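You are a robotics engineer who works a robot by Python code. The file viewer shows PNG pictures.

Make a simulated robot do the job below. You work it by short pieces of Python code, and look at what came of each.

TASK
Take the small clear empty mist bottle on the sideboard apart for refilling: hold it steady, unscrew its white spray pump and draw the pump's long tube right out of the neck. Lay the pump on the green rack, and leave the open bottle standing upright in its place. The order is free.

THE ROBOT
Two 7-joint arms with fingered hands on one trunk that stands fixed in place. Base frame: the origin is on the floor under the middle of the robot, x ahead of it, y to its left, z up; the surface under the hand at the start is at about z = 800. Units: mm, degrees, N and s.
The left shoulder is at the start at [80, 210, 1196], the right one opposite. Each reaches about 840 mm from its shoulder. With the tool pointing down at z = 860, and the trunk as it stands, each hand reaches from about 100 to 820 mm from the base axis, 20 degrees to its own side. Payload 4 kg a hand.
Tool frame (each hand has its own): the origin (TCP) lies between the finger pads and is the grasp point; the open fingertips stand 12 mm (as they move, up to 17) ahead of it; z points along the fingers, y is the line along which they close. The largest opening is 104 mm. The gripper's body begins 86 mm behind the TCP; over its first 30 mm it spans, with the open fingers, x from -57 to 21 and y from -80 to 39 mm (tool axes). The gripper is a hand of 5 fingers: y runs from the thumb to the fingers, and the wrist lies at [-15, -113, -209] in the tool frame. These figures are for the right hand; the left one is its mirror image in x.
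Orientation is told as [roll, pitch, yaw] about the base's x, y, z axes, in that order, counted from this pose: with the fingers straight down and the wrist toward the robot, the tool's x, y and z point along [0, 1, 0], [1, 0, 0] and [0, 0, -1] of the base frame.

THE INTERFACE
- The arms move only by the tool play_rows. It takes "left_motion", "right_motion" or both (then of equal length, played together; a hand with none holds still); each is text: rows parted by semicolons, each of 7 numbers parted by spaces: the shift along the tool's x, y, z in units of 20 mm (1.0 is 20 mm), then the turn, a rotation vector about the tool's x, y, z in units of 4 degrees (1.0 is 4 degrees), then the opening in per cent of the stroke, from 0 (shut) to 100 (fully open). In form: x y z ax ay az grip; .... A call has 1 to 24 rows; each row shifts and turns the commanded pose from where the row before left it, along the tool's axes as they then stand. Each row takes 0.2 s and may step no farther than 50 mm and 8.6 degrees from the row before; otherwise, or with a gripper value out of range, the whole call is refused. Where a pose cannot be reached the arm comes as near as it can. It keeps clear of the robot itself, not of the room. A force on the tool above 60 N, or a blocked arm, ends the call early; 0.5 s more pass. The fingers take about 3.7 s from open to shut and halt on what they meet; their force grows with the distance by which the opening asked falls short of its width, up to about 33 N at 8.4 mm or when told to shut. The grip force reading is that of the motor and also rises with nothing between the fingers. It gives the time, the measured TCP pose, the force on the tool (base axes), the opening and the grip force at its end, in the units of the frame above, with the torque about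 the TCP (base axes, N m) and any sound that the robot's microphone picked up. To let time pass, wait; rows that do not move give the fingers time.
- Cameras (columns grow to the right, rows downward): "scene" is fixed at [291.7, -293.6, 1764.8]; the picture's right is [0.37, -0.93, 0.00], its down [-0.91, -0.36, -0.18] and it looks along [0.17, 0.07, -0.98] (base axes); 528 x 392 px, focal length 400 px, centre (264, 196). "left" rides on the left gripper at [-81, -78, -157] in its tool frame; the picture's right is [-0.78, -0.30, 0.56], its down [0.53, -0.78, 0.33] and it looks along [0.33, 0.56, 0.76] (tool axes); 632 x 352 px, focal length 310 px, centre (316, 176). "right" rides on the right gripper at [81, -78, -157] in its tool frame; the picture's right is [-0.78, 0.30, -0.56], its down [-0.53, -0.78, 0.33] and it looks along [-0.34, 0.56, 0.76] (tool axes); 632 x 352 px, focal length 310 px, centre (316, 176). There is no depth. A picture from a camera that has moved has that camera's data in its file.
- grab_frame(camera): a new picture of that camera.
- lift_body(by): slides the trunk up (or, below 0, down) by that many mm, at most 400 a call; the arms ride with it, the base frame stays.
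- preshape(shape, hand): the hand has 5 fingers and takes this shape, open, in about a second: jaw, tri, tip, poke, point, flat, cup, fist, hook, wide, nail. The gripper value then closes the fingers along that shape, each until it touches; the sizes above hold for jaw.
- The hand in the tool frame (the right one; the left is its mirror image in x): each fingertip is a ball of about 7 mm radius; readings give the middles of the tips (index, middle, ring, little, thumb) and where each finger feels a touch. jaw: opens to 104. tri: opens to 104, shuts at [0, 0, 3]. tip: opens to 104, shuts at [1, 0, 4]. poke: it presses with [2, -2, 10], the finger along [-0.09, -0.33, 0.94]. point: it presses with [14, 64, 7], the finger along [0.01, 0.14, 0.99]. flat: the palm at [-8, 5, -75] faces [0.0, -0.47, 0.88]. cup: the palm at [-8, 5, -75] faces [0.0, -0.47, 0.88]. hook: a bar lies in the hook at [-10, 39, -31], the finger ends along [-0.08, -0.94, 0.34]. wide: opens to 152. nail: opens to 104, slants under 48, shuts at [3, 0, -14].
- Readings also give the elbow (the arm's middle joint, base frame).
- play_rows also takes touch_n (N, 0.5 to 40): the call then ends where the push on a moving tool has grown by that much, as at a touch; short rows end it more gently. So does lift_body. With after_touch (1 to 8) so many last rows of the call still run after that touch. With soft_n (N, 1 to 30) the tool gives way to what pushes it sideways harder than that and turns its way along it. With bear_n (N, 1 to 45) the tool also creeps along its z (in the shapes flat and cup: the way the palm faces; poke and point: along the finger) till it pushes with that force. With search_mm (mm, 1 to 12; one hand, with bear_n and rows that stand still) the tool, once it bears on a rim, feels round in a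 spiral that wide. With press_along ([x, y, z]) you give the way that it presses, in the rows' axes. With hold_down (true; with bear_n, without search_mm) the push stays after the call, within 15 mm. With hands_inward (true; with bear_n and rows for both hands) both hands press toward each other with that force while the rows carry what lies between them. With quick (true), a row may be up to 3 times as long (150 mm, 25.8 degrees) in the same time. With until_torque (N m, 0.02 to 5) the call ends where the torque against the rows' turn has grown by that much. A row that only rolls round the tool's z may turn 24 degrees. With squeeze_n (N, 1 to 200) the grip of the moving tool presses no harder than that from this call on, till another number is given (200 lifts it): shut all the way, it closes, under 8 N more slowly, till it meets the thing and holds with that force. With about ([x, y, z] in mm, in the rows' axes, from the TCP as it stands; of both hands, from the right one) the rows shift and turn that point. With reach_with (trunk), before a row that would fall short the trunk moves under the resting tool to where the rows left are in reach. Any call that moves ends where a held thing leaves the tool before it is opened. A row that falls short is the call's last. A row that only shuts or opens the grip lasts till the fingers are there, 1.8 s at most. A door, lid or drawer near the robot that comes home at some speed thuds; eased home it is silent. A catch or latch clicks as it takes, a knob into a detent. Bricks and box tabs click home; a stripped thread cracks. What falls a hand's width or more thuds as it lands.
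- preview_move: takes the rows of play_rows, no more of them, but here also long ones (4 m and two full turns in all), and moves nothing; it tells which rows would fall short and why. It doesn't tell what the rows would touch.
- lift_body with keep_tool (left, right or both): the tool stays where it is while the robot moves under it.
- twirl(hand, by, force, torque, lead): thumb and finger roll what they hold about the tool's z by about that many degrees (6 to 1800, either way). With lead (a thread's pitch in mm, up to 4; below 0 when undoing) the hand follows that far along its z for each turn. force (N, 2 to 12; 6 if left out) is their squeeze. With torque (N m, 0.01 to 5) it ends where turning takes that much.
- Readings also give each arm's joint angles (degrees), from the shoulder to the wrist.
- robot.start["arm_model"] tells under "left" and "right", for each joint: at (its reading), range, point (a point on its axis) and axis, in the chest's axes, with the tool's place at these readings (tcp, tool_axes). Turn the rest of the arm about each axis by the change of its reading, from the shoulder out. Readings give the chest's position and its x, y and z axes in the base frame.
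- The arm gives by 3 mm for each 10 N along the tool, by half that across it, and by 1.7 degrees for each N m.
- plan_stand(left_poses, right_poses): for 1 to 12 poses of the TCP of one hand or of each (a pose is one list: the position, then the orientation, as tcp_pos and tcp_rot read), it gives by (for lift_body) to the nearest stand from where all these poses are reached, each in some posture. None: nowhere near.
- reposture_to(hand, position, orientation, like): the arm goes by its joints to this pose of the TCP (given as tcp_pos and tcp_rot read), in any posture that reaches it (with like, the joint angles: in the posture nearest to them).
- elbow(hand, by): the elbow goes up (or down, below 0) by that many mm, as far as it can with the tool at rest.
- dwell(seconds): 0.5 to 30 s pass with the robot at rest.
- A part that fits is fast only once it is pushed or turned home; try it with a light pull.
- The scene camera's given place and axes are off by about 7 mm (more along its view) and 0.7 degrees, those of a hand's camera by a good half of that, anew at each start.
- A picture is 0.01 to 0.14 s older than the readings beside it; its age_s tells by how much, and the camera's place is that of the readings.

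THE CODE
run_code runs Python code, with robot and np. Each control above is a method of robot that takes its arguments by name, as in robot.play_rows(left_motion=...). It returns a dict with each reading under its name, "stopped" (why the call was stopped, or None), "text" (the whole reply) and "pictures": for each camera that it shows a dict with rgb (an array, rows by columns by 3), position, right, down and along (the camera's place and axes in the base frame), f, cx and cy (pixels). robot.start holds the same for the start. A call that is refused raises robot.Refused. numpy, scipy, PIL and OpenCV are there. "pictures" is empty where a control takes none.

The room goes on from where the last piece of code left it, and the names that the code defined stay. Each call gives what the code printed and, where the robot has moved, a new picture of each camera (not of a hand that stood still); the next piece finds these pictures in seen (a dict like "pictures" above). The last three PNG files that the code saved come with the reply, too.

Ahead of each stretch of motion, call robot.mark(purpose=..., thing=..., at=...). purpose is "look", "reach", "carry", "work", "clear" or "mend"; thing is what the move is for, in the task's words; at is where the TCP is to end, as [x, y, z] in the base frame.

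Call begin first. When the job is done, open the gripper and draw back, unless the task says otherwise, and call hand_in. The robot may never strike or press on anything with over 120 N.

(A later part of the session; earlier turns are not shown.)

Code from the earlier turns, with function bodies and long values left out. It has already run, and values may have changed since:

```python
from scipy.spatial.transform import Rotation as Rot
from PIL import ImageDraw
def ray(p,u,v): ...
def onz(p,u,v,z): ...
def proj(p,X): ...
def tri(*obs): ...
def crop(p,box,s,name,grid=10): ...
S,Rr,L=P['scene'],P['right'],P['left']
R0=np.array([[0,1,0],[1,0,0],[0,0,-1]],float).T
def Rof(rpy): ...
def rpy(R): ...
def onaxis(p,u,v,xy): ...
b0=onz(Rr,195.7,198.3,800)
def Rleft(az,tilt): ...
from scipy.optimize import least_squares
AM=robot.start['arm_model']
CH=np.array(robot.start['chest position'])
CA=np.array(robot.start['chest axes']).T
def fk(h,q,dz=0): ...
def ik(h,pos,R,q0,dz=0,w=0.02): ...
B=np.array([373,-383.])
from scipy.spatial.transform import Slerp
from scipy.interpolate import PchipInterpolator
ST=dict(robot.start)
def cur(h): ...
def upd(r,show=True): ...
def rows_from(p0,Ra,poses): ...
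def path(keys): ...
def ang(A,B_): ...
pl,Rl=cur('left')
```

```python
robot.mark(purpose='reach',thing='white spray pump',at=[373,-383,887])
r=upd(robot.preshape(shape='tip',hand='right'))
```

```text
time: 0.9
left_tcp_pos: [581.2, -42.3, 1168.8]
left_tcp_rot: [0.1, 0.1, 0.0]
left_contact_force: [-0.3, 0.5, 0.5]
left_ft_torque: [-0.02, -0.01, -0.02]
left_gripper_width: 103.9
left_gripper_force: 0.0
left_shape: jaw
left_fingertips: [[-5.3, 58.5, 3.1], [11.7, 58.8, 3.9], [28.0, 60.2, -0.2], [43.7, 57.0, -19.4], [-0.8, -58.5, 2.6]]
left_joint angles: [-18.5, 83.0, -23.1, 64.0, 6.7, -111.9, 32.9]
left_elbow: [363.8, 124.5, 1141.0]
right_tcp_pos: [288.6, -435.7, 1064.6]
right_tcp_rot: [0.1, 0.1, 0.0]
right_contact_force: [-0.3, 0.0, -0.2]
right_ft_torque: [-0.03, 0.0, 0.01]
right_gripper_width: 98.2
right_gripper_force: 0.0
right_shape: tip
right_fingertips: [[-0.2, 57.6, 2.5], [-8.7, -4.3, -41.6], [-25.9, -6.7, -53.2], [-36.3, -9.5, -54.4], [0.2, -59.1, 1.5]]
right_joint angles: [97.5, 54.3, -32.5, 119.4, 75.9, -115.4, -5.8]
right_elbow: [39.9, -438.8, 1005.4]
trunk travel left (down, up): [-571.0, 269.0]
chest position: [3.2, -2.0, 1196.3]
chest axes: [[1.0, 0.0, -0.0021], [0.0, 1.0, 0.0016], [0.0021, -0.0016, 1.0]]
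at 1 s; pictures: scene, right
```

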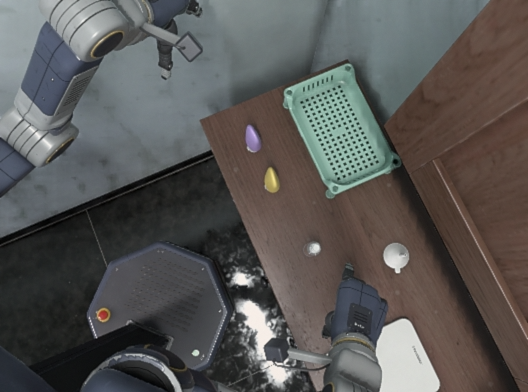

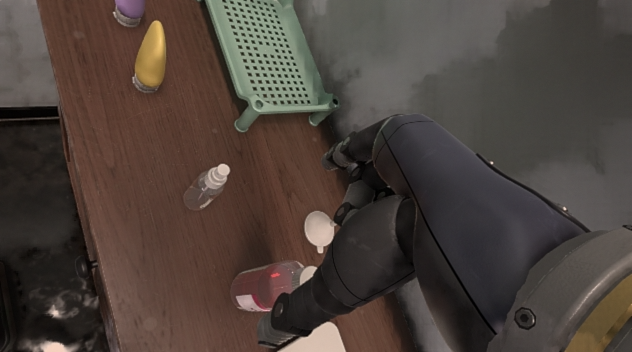

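```python
pl,Rl=cur('left');pr,Rr_=cur('right')
RgL=Rleft(-95,30); RgR=Rof([0,0,60])
preL=np.r_[B,848]-RgL[:,2]*55+[-3,0,0]
psl=path([(0,pl,Rl,100),(9,[415,-205,1005],Slerp([0,1],Rot.from_matrix([Rl,RgL]))(0.65).as_matrix(),80),(17,preL,RgL,62)])
hov=np.r_[B,965]
psr=path([(0,pr,Rr_,95),(13,hov+[-6,-4,14],RgR,52),(17,hov,RgR,42)])
ml,mr=rows_from(pl,Rl,psl),rows_from(pr,Rr_,psr)
pv=robot.preview_move(left_motion=ml,right_motion=mr);print(pv['text'],preL)
if pv['text'].startswith('every row is in reach'):
    robot.mark(purpose='reach',thing='small clear mist bottle',at=preL.round(0).tolist())
    upd(robot.preshape(shape='tri',hand='left'),False)
    r1=upd(robot.play_rows(left_motion=ml,right_motion=mr))
```

```text
every row is in reach
left fingertips at the last pose, as now bent (base frame): [[431.0, -346.0, 881.0], [432.0, -338.0, 866.0], [434.0, -326.0, 853.0], [434.0, -302.0, 850.0], [314.0, -332.0, 876.0]]
right fingertips at the last pose, as now bent (base frame): [[402.0, -331.0, 963.0], [379.0, -389.0, 1007.0], [391.0, -400.0, 1018.0], [401.0, -408.0, 1020.0], [344.0, -433.0, 963.0]] [ 374.1513498  -335.54985464  875.5       ]
time: 6.5
left_tcp_pos: [372.1, -333.9, 875.6]
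left_tcp_rot: [-60.1, 0.0, -5.0]
left_contact_force: [-0.4, -0.4, 0.5]
left_ft_torque: [0.01, 0.02, 0.0]
left_gripper_width: 63.8
left_gripper_force: 0.0
left_shape: tri
left_fingertips: [[-8.2, 39.9, 3.8], [9.2, 39.0, 3.4], [24.7, -6.7, -56.3], [35.9, -8.1, -61.6], [-0.3, -40.8, 2.9]]
left_joint angles: [-45.9, 24.4, -21.5, 73.9, -13.2, -32.5, 94.8]
left_elbow: [163.0, 138.2, 914.5]
right_tcp_pos: [372.9, -379.4, 965.8]
right_tcp_rot: [-0.2, 0.0, 60.3]
right_contact_force: [-0.5, 0.0, 0.5]
right_ft_torque: [-0.02, 0.02, 0.03]
right_gripper_width: 40.7
right_gripper_force: 0.1
right_shape: tip
right_fingertips: [[0.5, 29.7, 4.5], [-8.8, -3.9, -47.4], [-25.7, -8.0, -55.0], [-35.5, -8.0, -62.2], [0.5, -30.2, 2.7]]
right_joint angles: [86.8, 55.1, -57.3, 96.6, 88.8, -103.6, -57.5]
right_elbow: [77.3, -449.3, 1015.9]
left joints allow a turn about the tool's z of: [340.0, -160.0]
right joints allow a turn about the tool's z of: [110.0, -130.0]
trunk travel left (down, up): [-571.0, 269.0]
chest position: [1.9, -2.5, 1194.6]
chest axes: [[1.0, 0.0, -0.0016], [0.0, 1.0, 0.0018], [0.0016, -0.0018, 1.0]]
at 6 s; pictures: scene, right, left
```

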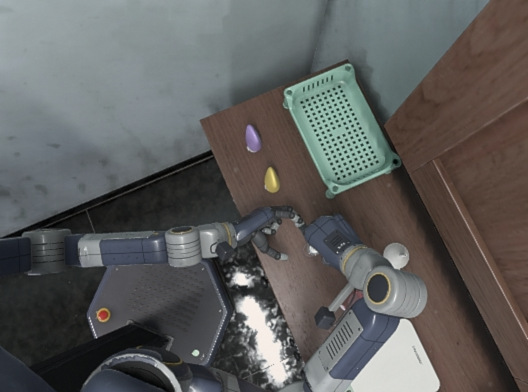

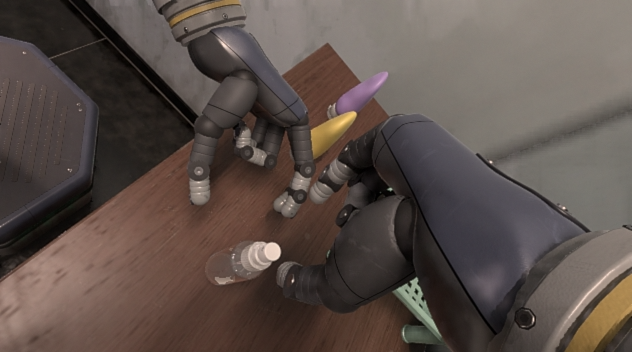

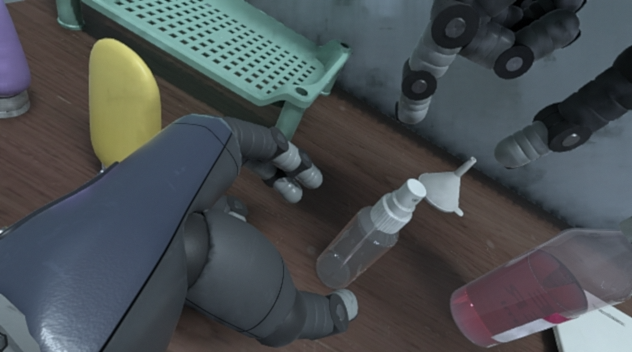

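```python
def grab(c):
    r=robot.grab_frame(camera=c); return r['pictures'][c]
L1,R1,S1=grab('left'),grab('right'),grab('scene')
print(L1['position'],R1['position'],r1['pictures']['left']['position'],r1['pictures']['right']['position'])
def tips(h,st=None):
    st=st or ST
    return np.array(st[h+'_tcp_pos'])+np.array(st[h+'_fingertips'])@Rof(st[h+'_tcp_rot']).T
def overlay(p,box,s,name,circles=(),pts=(),grid=10):
    im=crop(p,box,s,None,grid);d=ImageDraw.Draw(im);th=np.linspace(0,2*np.pi,37)
    for c,r in circles:
        uv=(proj(p,np.array(c)+r*np.c_[np.cos(th),np.sin(th),0*th])-box[:2])*s
        d.line([tuple(x) for x in uv],fill='red')
    for X in pts:
        u,v=(proj(p,X)-box[:2])*s; rr=7*p['f']/((X-np.array(p['position']))@np.array(p['along']))*s
        d.ellipse([u-rr,v-rr,u+rr,v+rr],outline='lime')
    im.save(name)
def bot(b): return [(np.r_[b,800],16.5),(np.r_[b,880],10.8),(np.r_[b,893],10.8),(np.r_[b,914],6.5)]
T=np.r_[tips('left')[[0,1,4]],tips('right')[[0,4]]]
overlay(L1,(260,80,560,340),4,'a.png',bot(B),T,20)
overlay(R1,(170,160,350,310),6,'b.png',bot(B),T)
crop(L1,(310,170,440,300),8,'c.png')
```

```text
Traceback (most recent call last):
  File "code8", line 5, in <module>
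    print(L1['position'],R1['position'],r1['pictures']['left']['position'],r1['pictures']['right']['position'])
                                        ~~~~~~~~~~~~~~^^^^^^^^
KeyError: 'left'
at 6 s; pictures: none, as the robot has not moved
```

```python
print(L1['position'],R1['position'])
def tips(h,st=None):
    st=st or ST
    return np.array(st[h+'_tcp_pos'])+np.array(st[h+'_fingertips'])@Rof(st[h+'_tcp_rot']).T
def overlay(p,box,s,name,circles=(),pts=(),grid=10):
    im=crop(p,box,s,None,grid);d=ImageDraw.Draw(im);th=np.linspace(0,2*np.pi,37)
    for c,r in circles:
        uv=(proj(p,np.array(c)+r*np.c_[np.cos(th),np.sin(th),0*th])-box[:2])*s
        d.line([tuple(x) for x in uv],fill='red')
    for X in pts:
        u,v=(proj(p,X)-box[:2])*s; rr=7*p['f']/((X-np.array(p['position']))@np.array(p['along']))*s
        d.ellipse([u-rr,v-rr,u+rr,v+rr],outline='lime')
    im.save(name)
def bot(b): return [(np.r_[b,800],16.5),(np.r_[b,880],10.8),(np.r_[b,893],10.8),(np.r_[b,914],6.5)]
ST1=dict(ST)
T=np.r_[tips('left')[[0,1,4]],tips('right')[[0,4]]]
overlay(L1,(260,80,560,340),4,'a.png',bot(B),T,20)
overlay(R1,(170,160,350,310),6,'b.png',bot(B),T)
crop(L1,(310,170,440,300),8,'c.png')
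```

```text
[ 303.6 -230.5 1025. ] [ 261.8 -406.6 1123. ]
at 6 s; pictures: a.png, b.png, c.png
```

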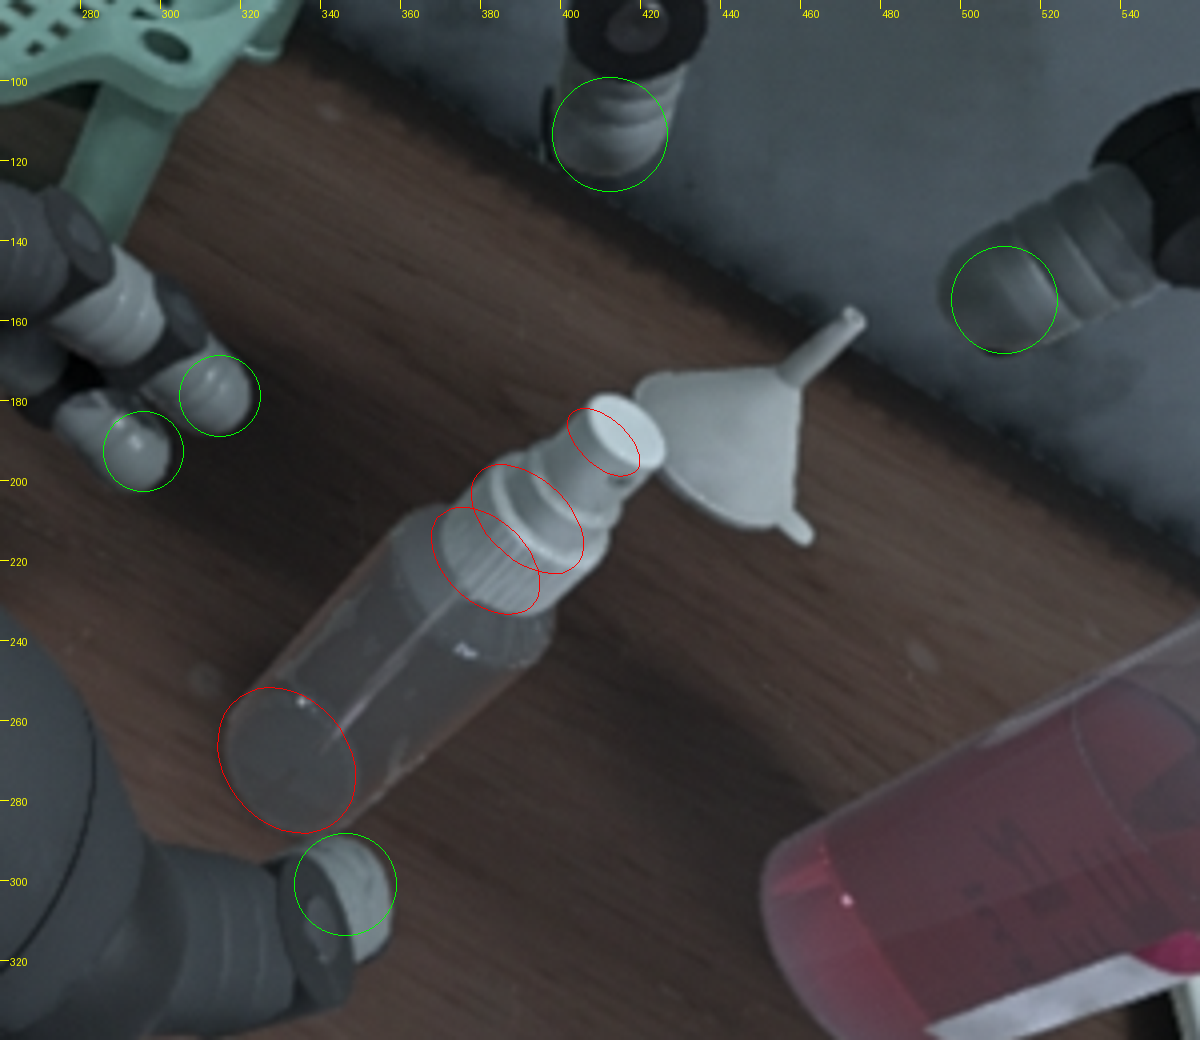

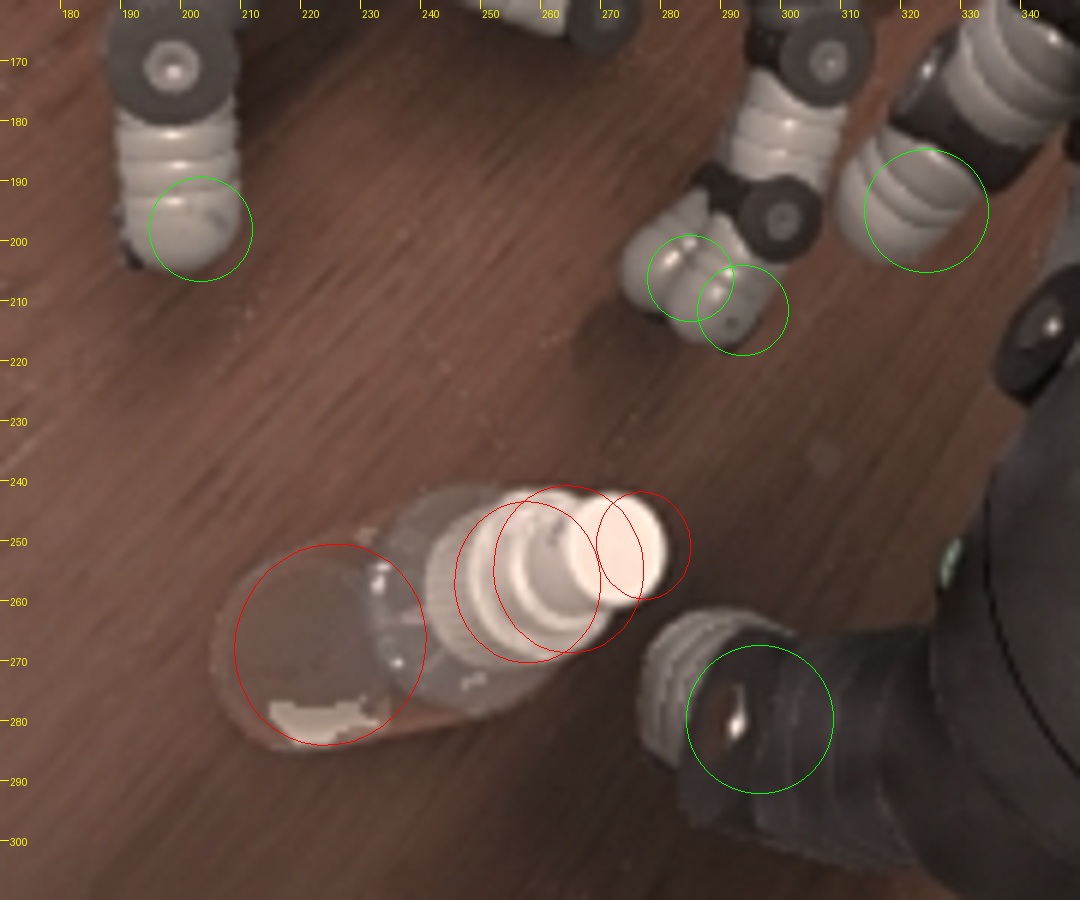

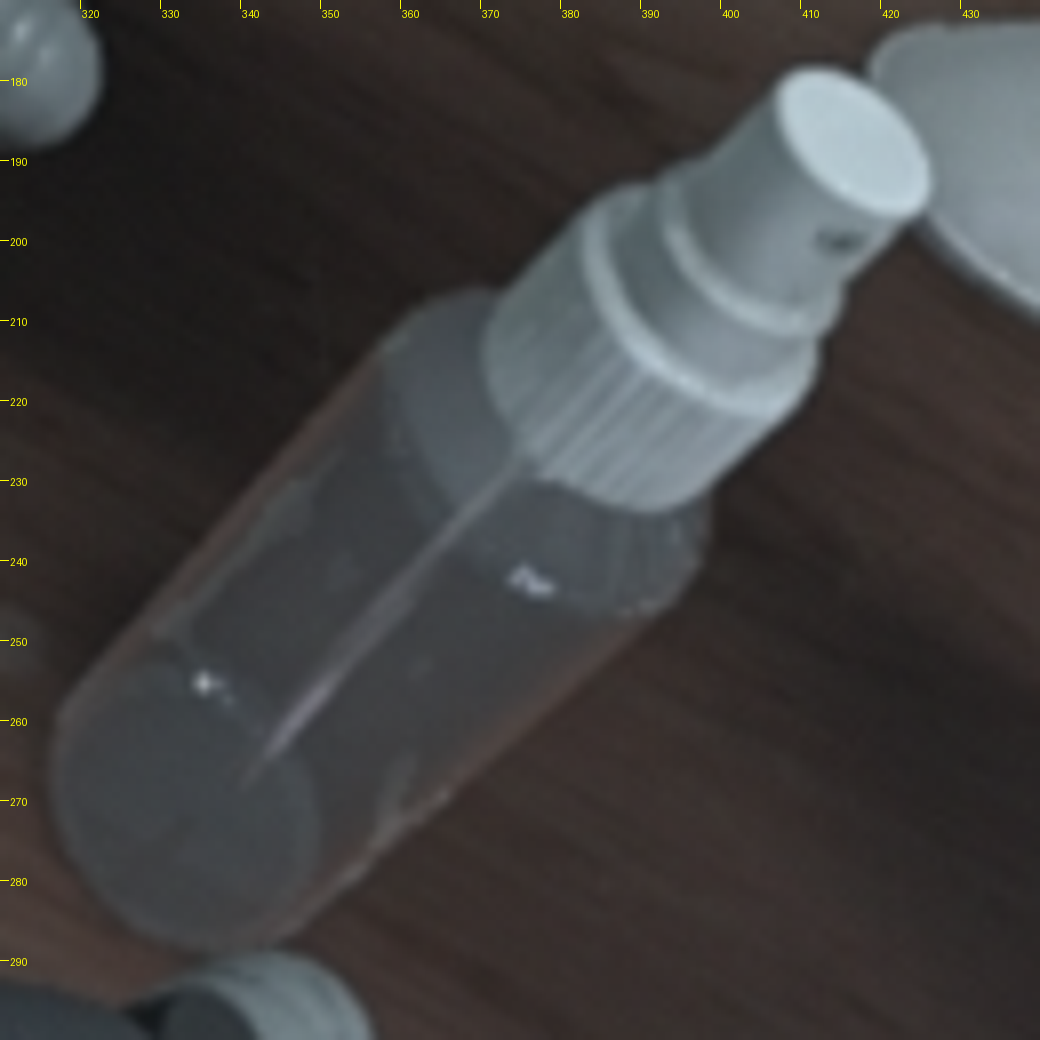

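```python
views={'S':(S,'s'),'R0':(Rr,'r'),'L0':(L,'l'),'R1':(R1,'r'),'L1':(L1,'l')}
TL,TR=tips('left',ST1),tips('right',ST1)
known=[('L1',TL[0],313.6,179),('L1',TL[1],293.7,193.2),('L1',TR[0],411.7,110.7),('L1',TR[4],509.3,153.3),
       ('R1',TL[0],289.2,209.8),('R1',TL[1],280.8,204.7),('R1',TL[4],200,195.8),('R1',TR[0],319.5,194.2)]
feat={'top':[('L1',416.6,187.6),('R1',272.5,251.5),('R0',223.6,169.5),('S',316.3,247.8)],
 'base':[('L1',333.3,270.6),('R1',221.2,268.3),('R0',195.7,198.3),('S',310,250)],
 'funnel':[('L1',473.5,159),('R0',1027/3,660/3),('S',1216/3,764/3)],
 'h1':[('L1',301.7,91.3),('R0',190+482/7,727/7),('S',270+457/7,50+970/7)],
 'h2':[('R0',190+1017/7,711/7),('S',270+878/7,50+781/7)],
 'h3':[('L0',480+194/7,20+846/7),('S',270+135/7,50+296/7)],
 'h4':[('L0',480+372/7,20+152/7),('S',270+546/7,50+127/7)],
 'g1':[('L0',480+363/7,20+811/7),('S',270+222/7,50+366/7)],
 'g2':[('L0',480+472/7,20+363/7),('S',270+486/7,50+256/7)],
 'g3':[('R0',190+830/7,712/7),('S',270+751/7,50+783/7)],
 'gm1':[('R0',190+459/7,339/7),('S',270+427/7,50+596/7)],
 'gm2':[('R0',190+606/7,354/7),('S',270+540/7,50+547/7)],
 'corner':[('S',200,120),('L0',1316/3,290),('R1',327.5,42.5)],
 'corner2':[('S',270+543/7,50+63/7),('L0',480+160/7,20+224/7)]}
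def corr(p,c):
    A=np.array([p['right'],p['down'],p['along']]).T; A2=A@Rot.from_rotvec(np.radians(c[3:])).as_matrix()
    q=dict(p);q.update(position=np.array(p['position'])+A@c[:3],right=A2[:,0],down=A2[:,1],along=A2[:,2]);return q
def bundle():
    names=list(feat); vn=list(views)
    X0=np.array([tri(*[(views[v][0],u,w) for v,u,w in feat[n]])[0] for n in names])
    def un(x):
        C=dict(s=x[:6],r=x[6:12],l=x[12:18]);dv=x[18:18+3*len(vn)].reshape(-1,3);X=dict(zip(names,x[18+3*len(vn):].reshape(-1,3)))
        return C,dv,X,{v:corr(views[v][0],C[views[v][1]]+np.r_[dv[i],0,0,0]) for i,v in enumerate(vn)}
    def f(x):
        C,dv,X,V=un(x);r=[C['s']/[5,5,9,.5,.5,.5],C['r']/[2.5,2.5,2.5,.3,.3,.3],C['l']/[2.5,2.5,2.5,.3,.3,.3],dv.ravel()/0.6]
        for v,Xk,u,w in known: r.append((proj(V[v],Xk)-[u,w])/1.5)
        for n in names:
            for v,u,w in feat[n]: r.append((proj(V[v],X[n])-[u,w])/0.6)
        r.append((X['top']-X['base'])[:2]/0.3)
        for grp in(['base','corner','corner2'],['h1','h2','h3','h4'],['g1','g2','g3','gm1','gm2']):
            r.append([(X[a][2]-X[grp[0]][2])/1.0 for a in grp[1:]])
        return np.concatenate(r)
    s=least_squares(f,np.r_[np.zeros(18+3*len(vn)),X0.ravel()],loss='soft_l1')
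    C,dv,X,V=un(s.x);print('rms',np.sqrt(np.mean(s.fun**2)),{k:v.round(2) for k,v in C.items()})
    for n in names: print(n,X[n].round(1))
    return C,X,V
C,X,V=bundle()
B2=(X['top'][:2]+X['base'][:2])/2
for n,(u,v) in dict(collartop=(310+699/8,170+299/8),collarbot=(310+596/8,170+398/8),shoulder=(310+545/8,170+455/8),tube=(340,268.5)).items(): print(n,onaxis(V['L1'],u,v,B2))
```

```text
rms 0.5518168843414939 {'s': array([ 1.74,  0.12,  2.82, -0.35,  0.26,  0.09]), 'r': array([ 3.6 ,  1.35, -4.96,  0.14,  0.14, -0.06]), 'l': array([ 1.88, -0.69,  4.64, -0.39, -0.05,  0.4 ])}
top [ 372.1 -385.8  916.5]
base [ 372.1 -385.9  799. ]
funnel [ 433.8 -581.2  865.1]
h1 [ 517.6 -383.8  873. ]
h2 [ 626.1 -493.   873. ]
h3 [ 695.1 -206.5  873.1]
h4 [ 804.3 -315.   873.1]
g1 [ 698.8 -240.3  836. ]
g2 [ 771.4 -312.3  836. ]
g3 [ 623.5 -460.   835.9]
gm1 [ 645.8 -334.5  835.9]
gm2 [ 676.6 -365.   835.9]
corner [575.1 -14.  798.8]
corner2 [ 871.1 -306.8  799. ]
collartop (array([ 371.9, -385.9,  895.7]), 0.647)
collarbot (array([ 372.1, -385.9,  880.5]), 0.68)
shoulder (array([ 371.7, -386. ,  871.7]), 0.699)
tube (array([ 369.6, -386.9,  807.7]), 0.836)
at 6 s; pictures: none, as the robot has not moved
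```

```python
gL=np.array([372.2,-384.4,843.])
pl,Rl=cur('left')
robot.mark(purpose='reach',thing='small clear mist bottle',at=gL.tolist())
ps=[(pl+(gL-pl)*f,RgL,g) for f,g in((.22,60),(.5,58),(.76,55),(.93,52),(1,49))]
upd(robot.play_rows(left_motion=rows_from(pl,Rl,ps)),False)
pl,Rl=cur('left');print(pl,ST['left_contact_force'],ST['stopped'])
if ST['stopped'] is None and np.linalg.norm(pl-gL)<2.5:
    r=upd(robot.play_rows(left_motion=rows_from(pl,Rl,[(gL,Rl,42),(gL,Rl,0),(gL,Rl,0)]),squeeze_n=22))
```

```text
[ 373.  -385.9  844.7] [0.6, -0.4, 0.6] None
time: 9.8
left_tcp_pos: [373.2, -384.0, 842.8]
left_tcp_rot: [-60.1, 0.0, -5.0]
left_contact_force: [-0.1, -0.2, 0.4]
left_mean force: [-0.36, 0.2, 0.16]
left_ft_torque: [0.03, -0.01, -0.02]
left_gripper_width: 23.7
left_gripper_force: 22.5
left_shape: tri
left_fingertips: [[-7.8, 19.3, 4.2], [8.9, 20.3, 4.0], [25.4, -7.1, -62.3], [37.1, -8.2, -66.3], [0.3, -20.4, 3.4]]
left_touch: [[-8.0, 15.1, 4.1], [8.1, 16.3, 5.1], -, -, [0.4, -15.6, 3.0]]
left_joint angles: [-54.3, 32.1, -17.4, 56.2, -24.3, -24.9, 107.8]
left_elbow: [169.7, 96.8, 929.8]
right_tcp_pos: [372.6, -379.7, 966.0]
right_tcp_rot: [-0.1, 0.0, 60.3]
right_contact_force: [-0.1, -0.5, 0.0]
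right_mean force: [0.01, -0.1, 0.11]
right_ft_torque: [0.0, 0.0, 0.02]
right_gripper_width: 40.7
right_gripper_force: 0.1
right_shape: tip
right_fingertips: [[0.5, 29.7, 4.5], [-8.8, -3.9, -47.4], [-25.7, -8.0, -55.0], [-35.5, -8.0, -62.2], [0.5, -30.2, 2.7]]
right_joint angles: [86.8, 55.1, -57.2, 96.6, 88.8, -103.7, -57.5]
right_elbow: [75.5, -448.1, 1015.5]
left joints allow a turn about the tool's z of: [90.0, -110.0]
trunk travel left (down, up): [-571.0, 269.0]
chest position: [2.0, -2.7, 1194.6]
chest axes: [[1.0, 0.0, -0.0017], [0.0, 1.0, 0.002], [0.0017, -0.002, 1.0]]
at 10 s; pictures: scene, left
```

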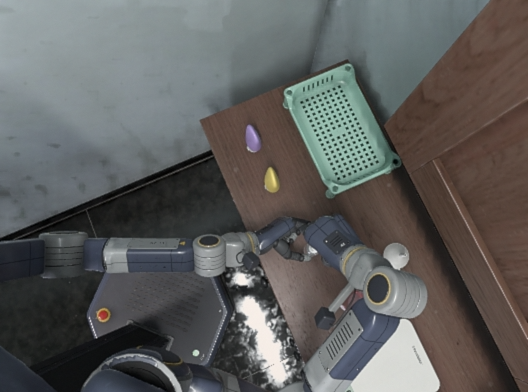

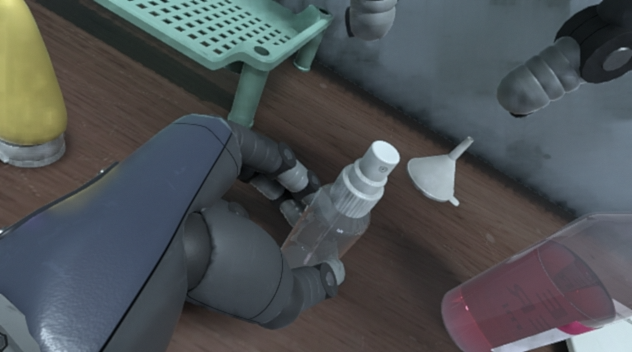

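```python
L2,R2=corr(grab('left'),C['l']),corr(grab('right'),C['r'])
def bot(b,dz=0): return [(np.r_[b,799.5],16.5),(np.r_[b,880.5+dz],11.2),(np.r_[b,895.7+dz],11.2),(np.r_[b,916.5+dz],6.8)]
T=np.r_[tips('left')[[0,1,4]],tips('right')[[0,4]]]
overlay(L2,(250,120,430,310),6,'a.png',bot(B2),T,10)
overlay(R2,(170,160,350,310),6,'b.png',bot(B2),T)
```

```text
at 10 s; pictures: a.png, b.png
```

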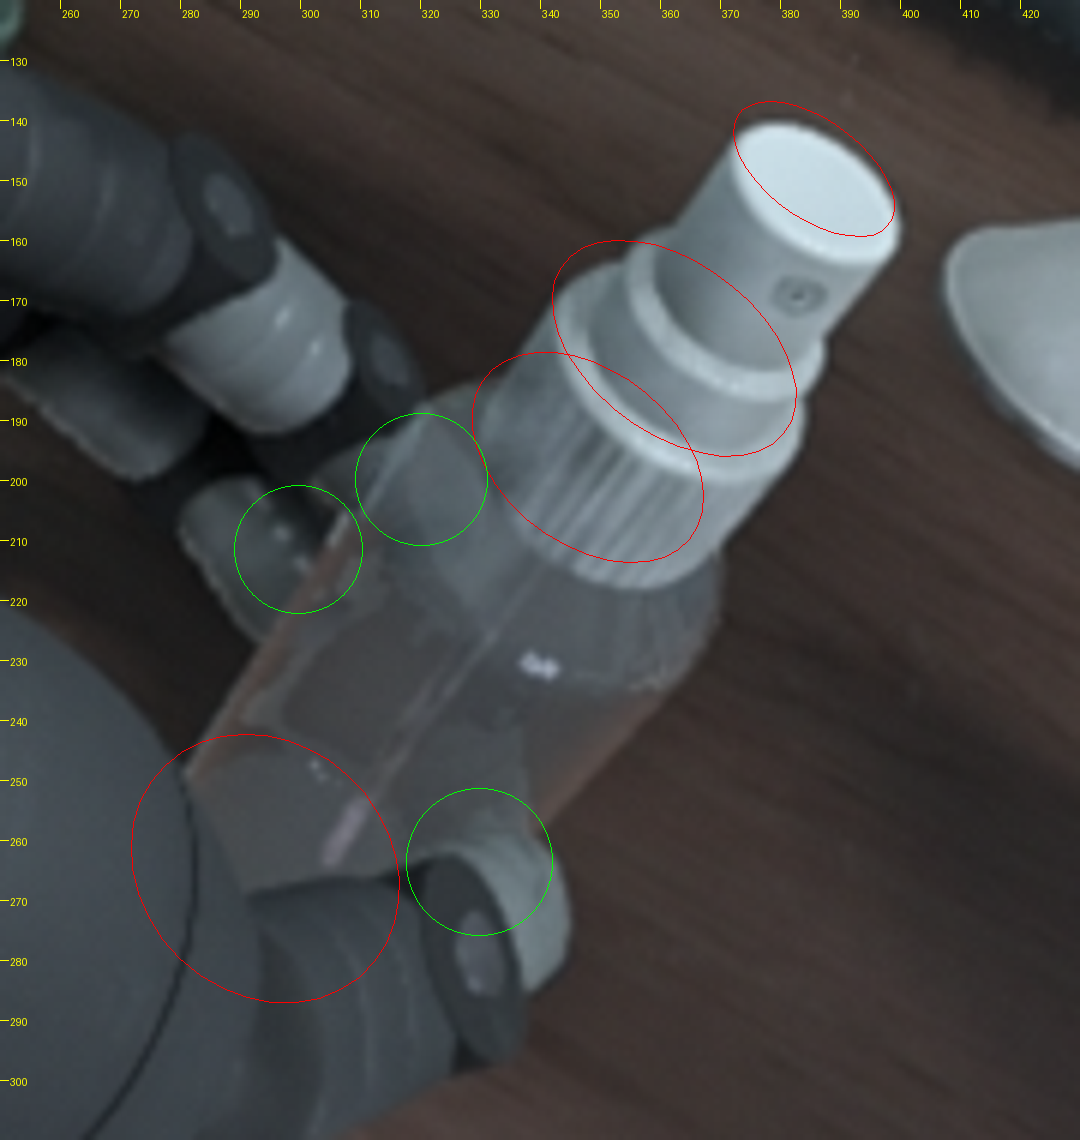

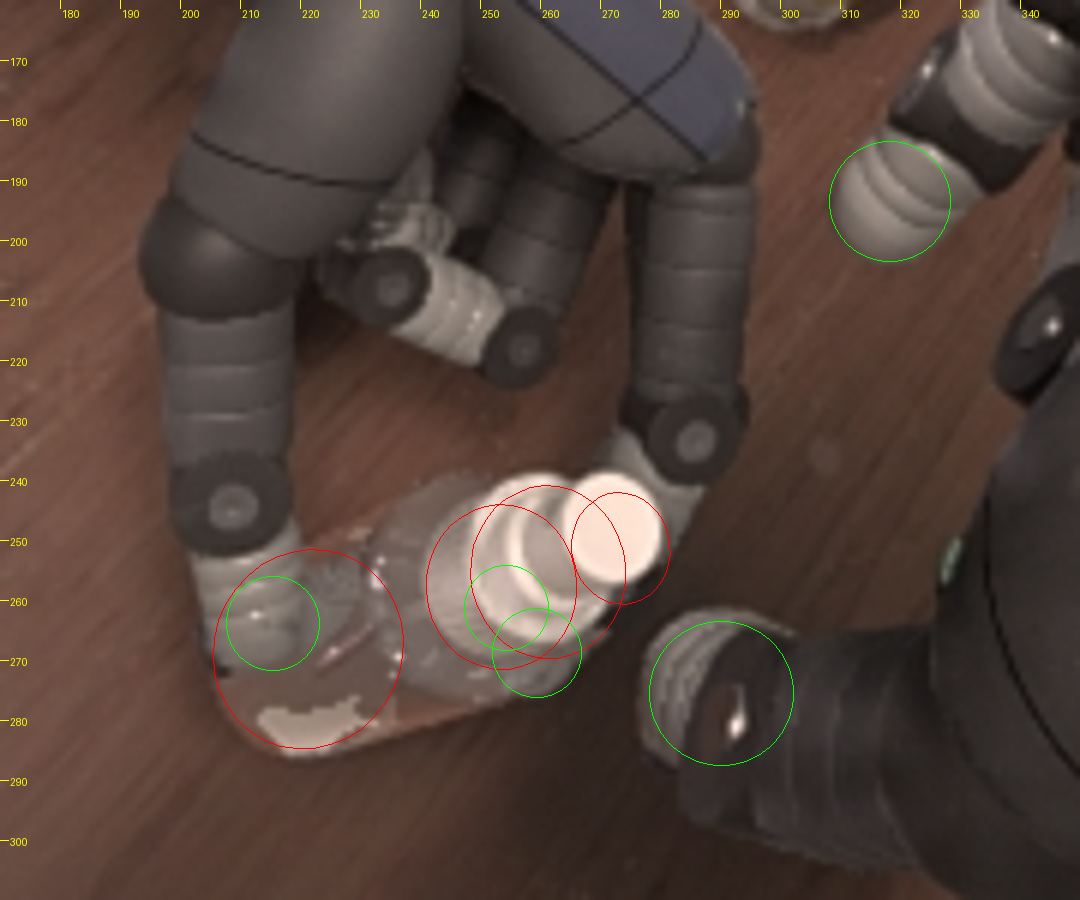

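```python
top,e=tri((L2,386,152.2),(R2,271.7,247.8));print(top,e)
col=B2+(top[:2]-B2)*0.8;gR=np.r_[col,891.5];print(gR)
pr,Rc=cur('right')
robot.mark(purpose='reach',thing='white spray pump',at=gR.round(0).tolist())
ps=[(pr+(gR-pr)*np.array([min(1,f*2),min(1,f*2),f]),RgR,g) for f,g in((.2,42),(.45,42),(.68,40),(.85,38),(.95,36),(1,34))]
r=upd(robot.play_rows(right_motion=rows_from(pr,Rc,ps)))
L3,R3=corr(grab('left'),C['l']),corr(grab('right'),C['r'])
T=np.r_[tips('left')[[0,1,4]],tips('right')[[0,4]]]
overlay(L3,(250,60,500,310),4,'a.png',bot(col),T,20)
overlay(R3,(200,140,380,310),6,'b.png',bot(col),T)
```

```text
[ 369.7 -383.4  917.2] [0.6, 0.6]
[ 370.18044676 -383.88828779  891.5       ]
time: 11.5
left_tcp_pos: [372.9, -384.0, 842.7]
left_tcp_rot: [-60.1, 0.0, -5.0]
left_contact_force: [0.2, -0.5, 0.0]
left_ft_torque: [-0.02, 0.03, -0.01]
left_gripper_width: 23.7
left_gripper_force: 22.0
left_shape: tri
left_fingertips: [[-7.8, 19.3, 4.2], [8.9, 20.3, 4.0], [25.1, -3.8, -65.5], [37.4, -6.1, -69.6], [0.3, -20.4, 3.4]]
left_touch: [[-8.7, 14.7, 4.1], [8.7, 16.0, 5.1], -, -, [0.1, -17.3, 3.5]]
left_joint angles: [-54.4, 32.1, -17.3, 55.9, -24.6, -24.7, 108.0]
left_elbow: [170.4, 97.6, 931.6]
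right_tcp_pos: [370.7, -384.6, 891.8]
right_tcp_rot: [0.0, 0.0, 59.7]
right_contact_force: [-0.4, -0.4, 1.6]
right_ft_torque: [-0.02, -0.03, 0.0]
right_gripper_width: 32.9
right_gripper_force: 0.1
right_shape: tip
right_fingertips: [[-0.3, 24.3, 4.1], [-9.3, -5.0, -48.1], [-25.7, -8.0, -55.0], [-35.5, -8.0, -62.2], [0.3, -25.2, 3.1]]
right_touch: [-, [-7.7, 2.2, -24.9], -, -, -]
right_joint angles: [91.3, 46.2, -63.9, 93.7, 80.4, -99.2, -67.3]
right_elbow: [57.0, -420.6, 982.4]
right joints allow a turn about the tool's z of: [140.0, -130.0]
trunk travel left (down, up): [-571.0, 269.0]
chest position: [2.0, -3.4, 1195.7]
chest axes: [[1.0, 0.0, -0.0015], [0.0, 1.0, 0.0019], [0.0015, -0.0019, 1.0]]
at 11 s; pictures: scene, right, a.png, b.png
```

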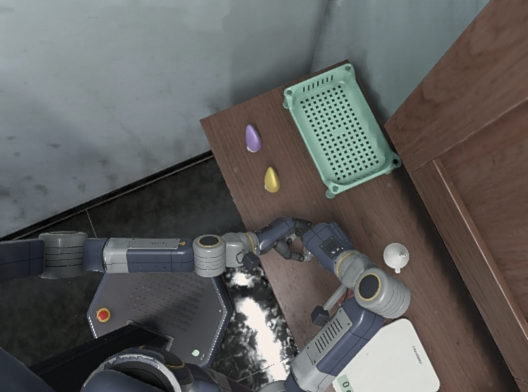

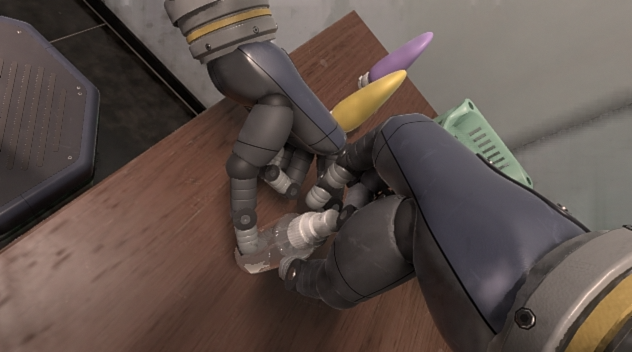

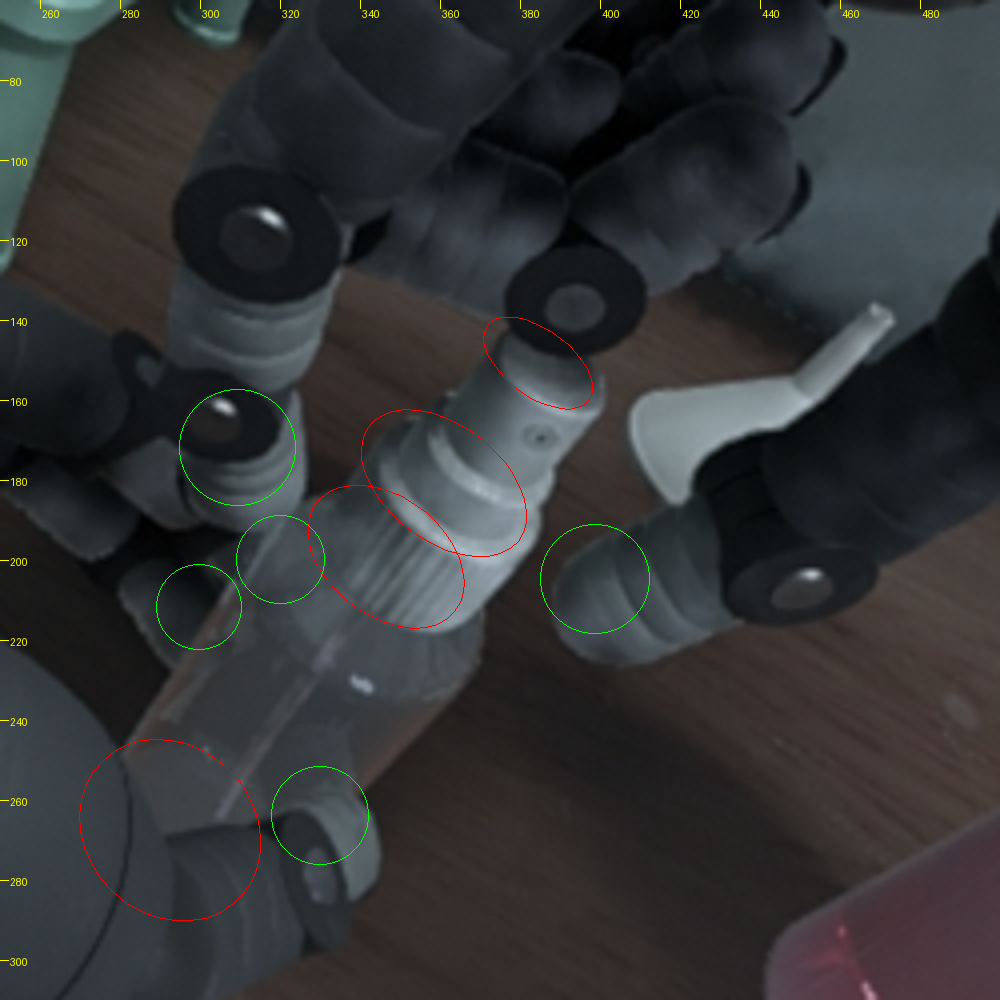

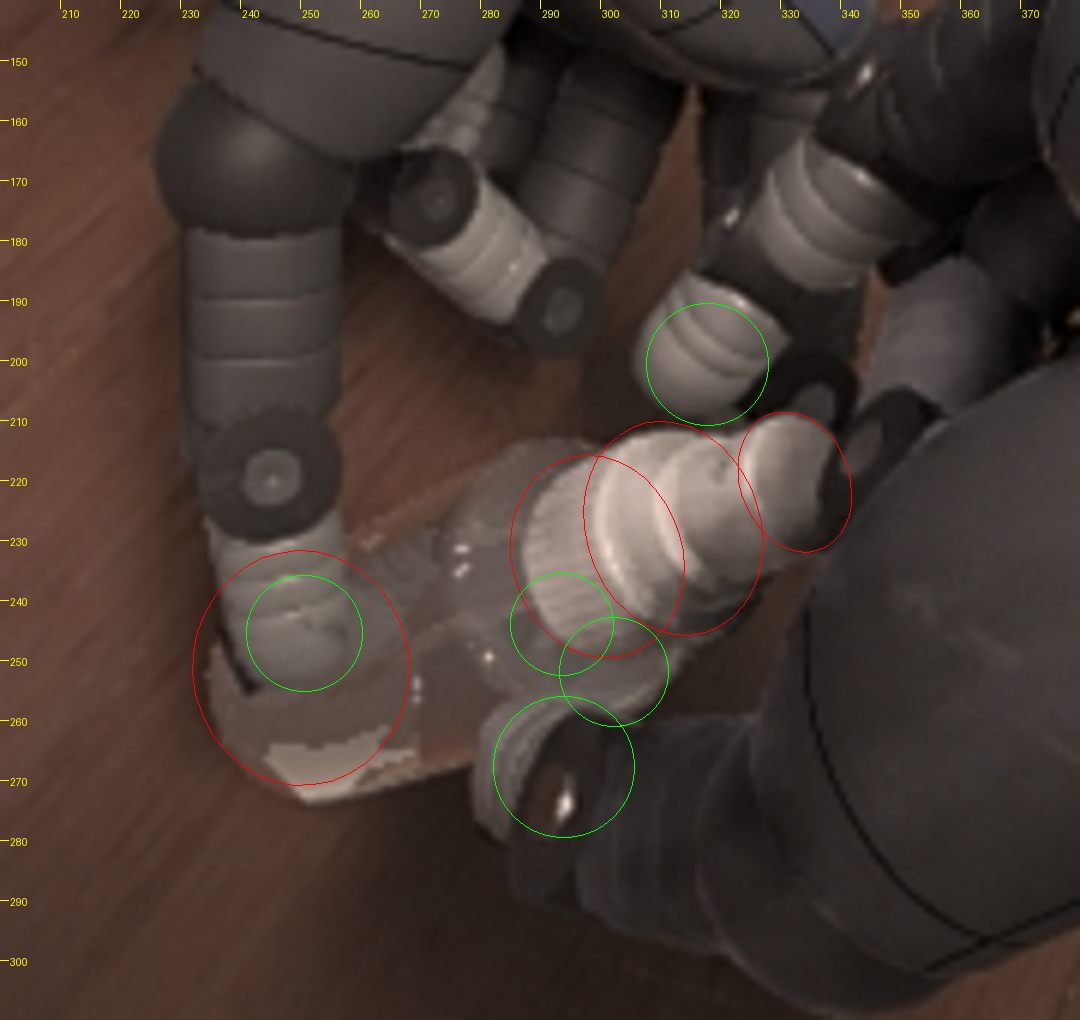

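```python
pr,Rc=cur('right')
tg=pr+[0.5,0.2,2.5]
robot.mark(purpose='work',thing='white spray pump',at=tg.round(0).tolist())
upd(robot.play_rows(right_motion=rows_from(pr,Rc,[(tg,Rc,28)])),False)
print(ST['right_tcp_pos'],ST['right_contact_force'],[l for l in ST['text'].split('\n') if 'right_touch' in l])
r=upd(robot.twirl(hand='right',by=-360,force=10,lead=-3))
L4,R4=corr(grab('left'),C['l']),corr(grab('right'),C['r'])
crop(L4,(250,60,500,310),4,'a.png',20);crop(R4,(200,140,380,310),6,'b.png')
```

```text
[370.3, -385.9, 893.3] [0.1, 0.4, 1.0] ['right_touch: [[-1.6, 11.6, 4.0], -, -, -, -]']
time: 22.8
left_tcp_pos: [373.7, -382.1, 843.5]
left_tcp_rot: [-60.2, 0.0, -5.0]
left_contact_force: [1.1, 2.3, 3.4]
left_mean force: [0.43, 0.94, 2.92]
left_ft_torque: [-0.06, -0.01, 0.0]
left_gripper_width: 23.3
left_gripper_force: 22.2
left_shape: tri
left_fingertips: [[-7.8, 19.3, 4.2], [8.1, 18.4, 4.3], [25.1, -3.8, -65.5], [37.4, -6.1, -69.6], [-1.5, -21.3, 2.5]]
left_touch: [[-8.0, 15.0, 4.5], [6.7, 15.6, 4.9], -, -, [-0.8, -16.1, 3.3]]
left_joint angles: [-54.2, 31.9, -17.3, 56.3, -24.6, -24.7, 108.0]
left_elbow: [167.4, 97.2, 932.8]
right_tcp_pos: [371.7, -386.8, 896.2]
right_tcp_rot: [0.2, -0.1, 168.7]
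right_contact_force: [0.3, -2.0, 0.5]
right_mean force: [-0.07, -1.3, 0.46]
right_ft_torque: [-0.02, -0.01, 0.0]
right_gripper_width: 5.4
right_gripper_force: 7.4
right_shape: tip
right_fingertips: [[2.6, 3.4, 2.6], [-7.4, -2.8, -55.5], [-25.4, -5.0, -63.2], [-37.8, -5.5, -69.1], [0.5, -9.0, 1.8]]
right_touch: [-, -, -, -, [-2.3, -4.9, 2.3]]
right_joint angles: [62.6, 79.1, -94.6, 75.1, 96.8, -116.3, -152.2]
right_elbow: [198.3, -479.1, 1142.2]
trunk travel left (down, up): [-571.0, 269.0]
chest position: [1.5, -1.8, 1196.2]
chest axes: [[1.0, 0.0, -0.0019], [0.0, 1.0, 0.0017], [0.0019, -0.0017, 1.0]]
fingers rolled: -67.0
strokes: 2
stopped: the grip shut on nothing
at 23 s; pictures: scene, right, a.png, b.png
```

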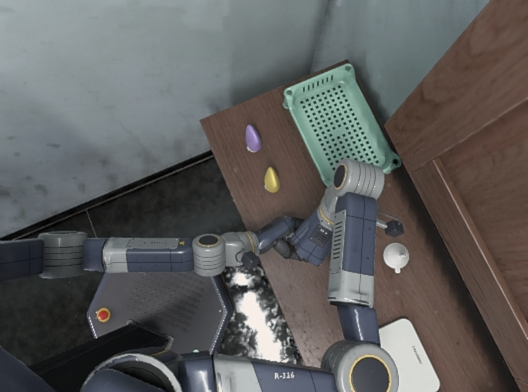

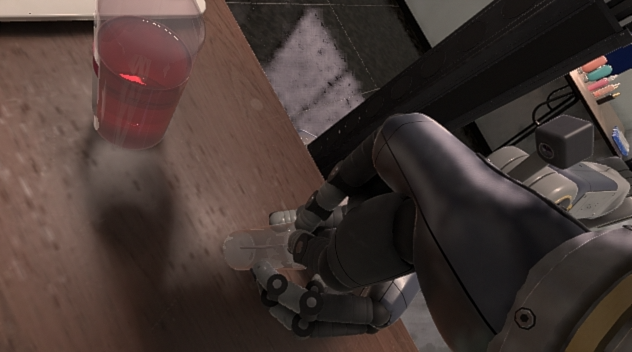

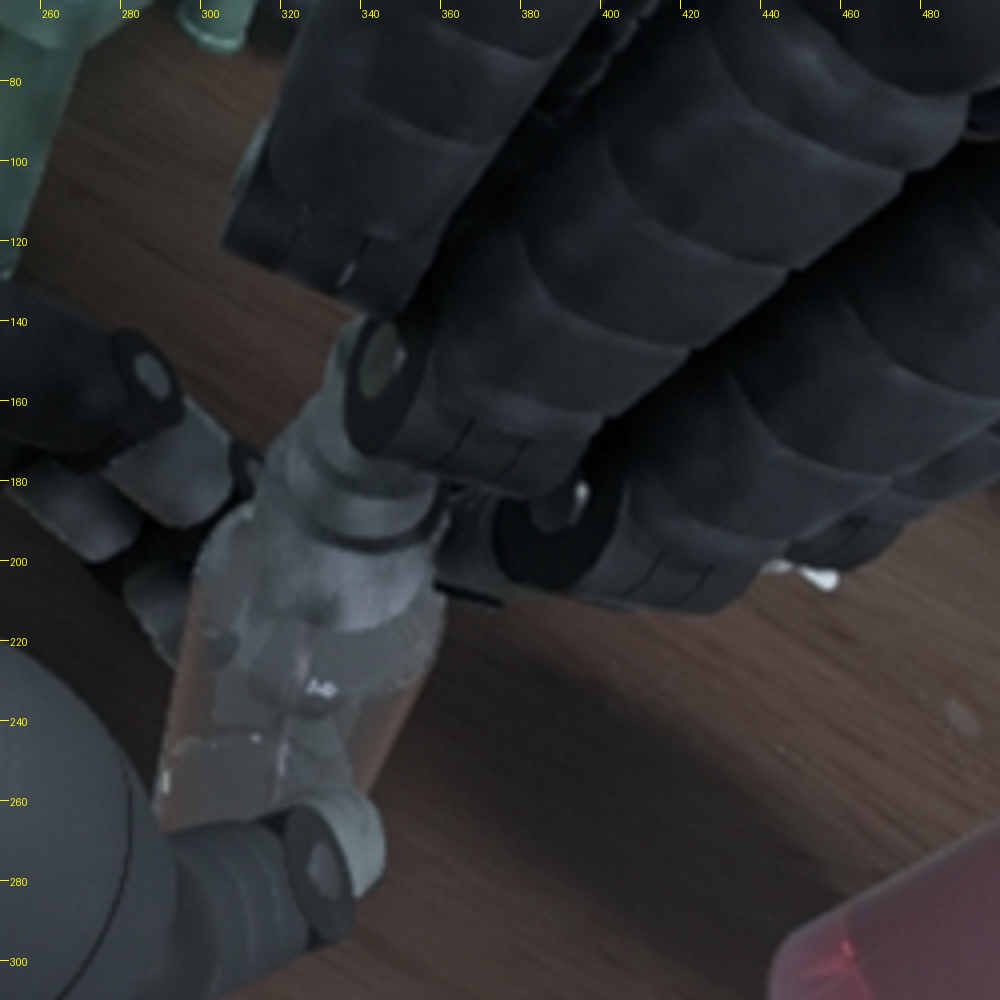

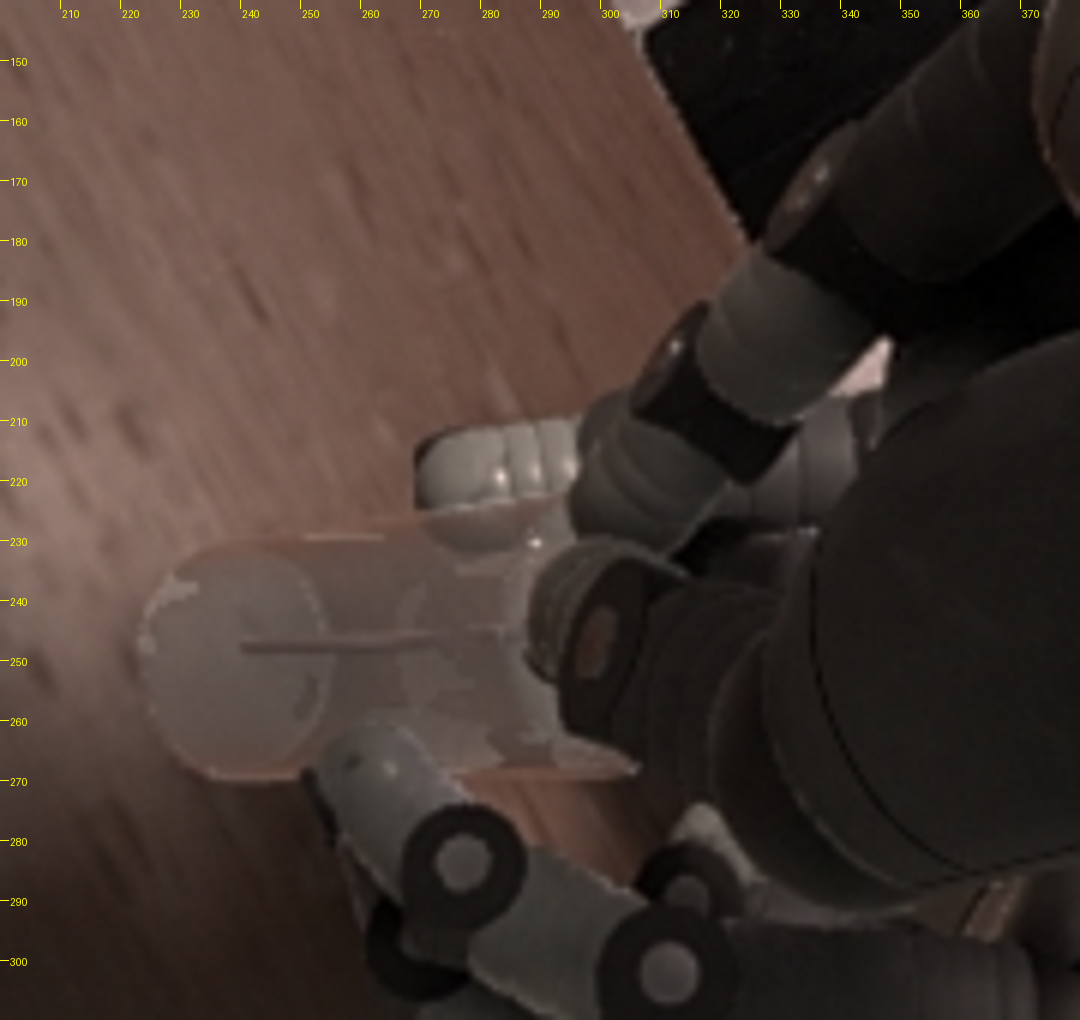

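```python
S4=corr(grab('scene'),C['s'])
crop(L4,(0,0,632,352),2,'a.png',50);crop(R4,(0,0,632,352),2,'b.png',50);crop(S4,(240,140,440,360),5,'c.png',20)
def plane(p,a,b):
    o,d1=ray(p,*a);_,d2=ray(p,*b);n=np.cross(d1,d2);return n/np.linalg.norm(n),o
def axis2(p1,a1,b1,p2,a2,b2):
    n1,o1=plane(p1,a1,b1);n2,o2=plane(p2,a2,b2);d=np.cross(n1,n2);print('plane angle',np.degrees(np.arcsin(np.linalg.norm(d))));d/=np.linalg.norm(d)*np.sign(d[2])
    x=np.linalg.solve(np.array([n1,n2,[0,0,1]]),[n1@o1,n2@o2,843]);return x,d
x,d=axis2(L4,(315.5,258),(331,206),R4,(238.5,250),(290,246));print(x,d,np.degrees(np.arccos(d[2])))
def online(p,u,v,x,d):
    o,r=ray(p,u,v);t=np.linalg.lstsq(np.c_[d,-r],o-x,rcond=None)[0];return x+t[0]*d
print('base',online(R4,238.5,250,x,d))
print(tips('right'),tips('left'))
```

```text
plane angle 31.314993443935784
[ 371.59484507 -385.81260832  843.        ] [0.01982295 0.29769494 0.95445522] 17.358779423843075
base [ 370.82953384 -397.30581785  806.15102407]
[[ 367.85024569 -388.6913804   893.6150296 ]
 [ 376.02861353 -379.92114001  951.66885964]
 [ 381.73130914 -362.6775194   959.30212965]
 [ 384.66539226 -350.59775196  965.15792805]
 [ 380.42323716 -389.05936334  894.38605108]] [[ 392.2710583  -391.27449791  848.1812799 ]
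 [ 392.05561474 -383.41068716  834.3341118 ]
 [ 375.95545857 -312.71988025  854.27088157]
 [ 374.50706067 -302.88560358  845.63495973]
 [ 352.22700487 -383.14736528  843.55921328]]
at 23 s; pictures: a.png, b.png, c.png
```

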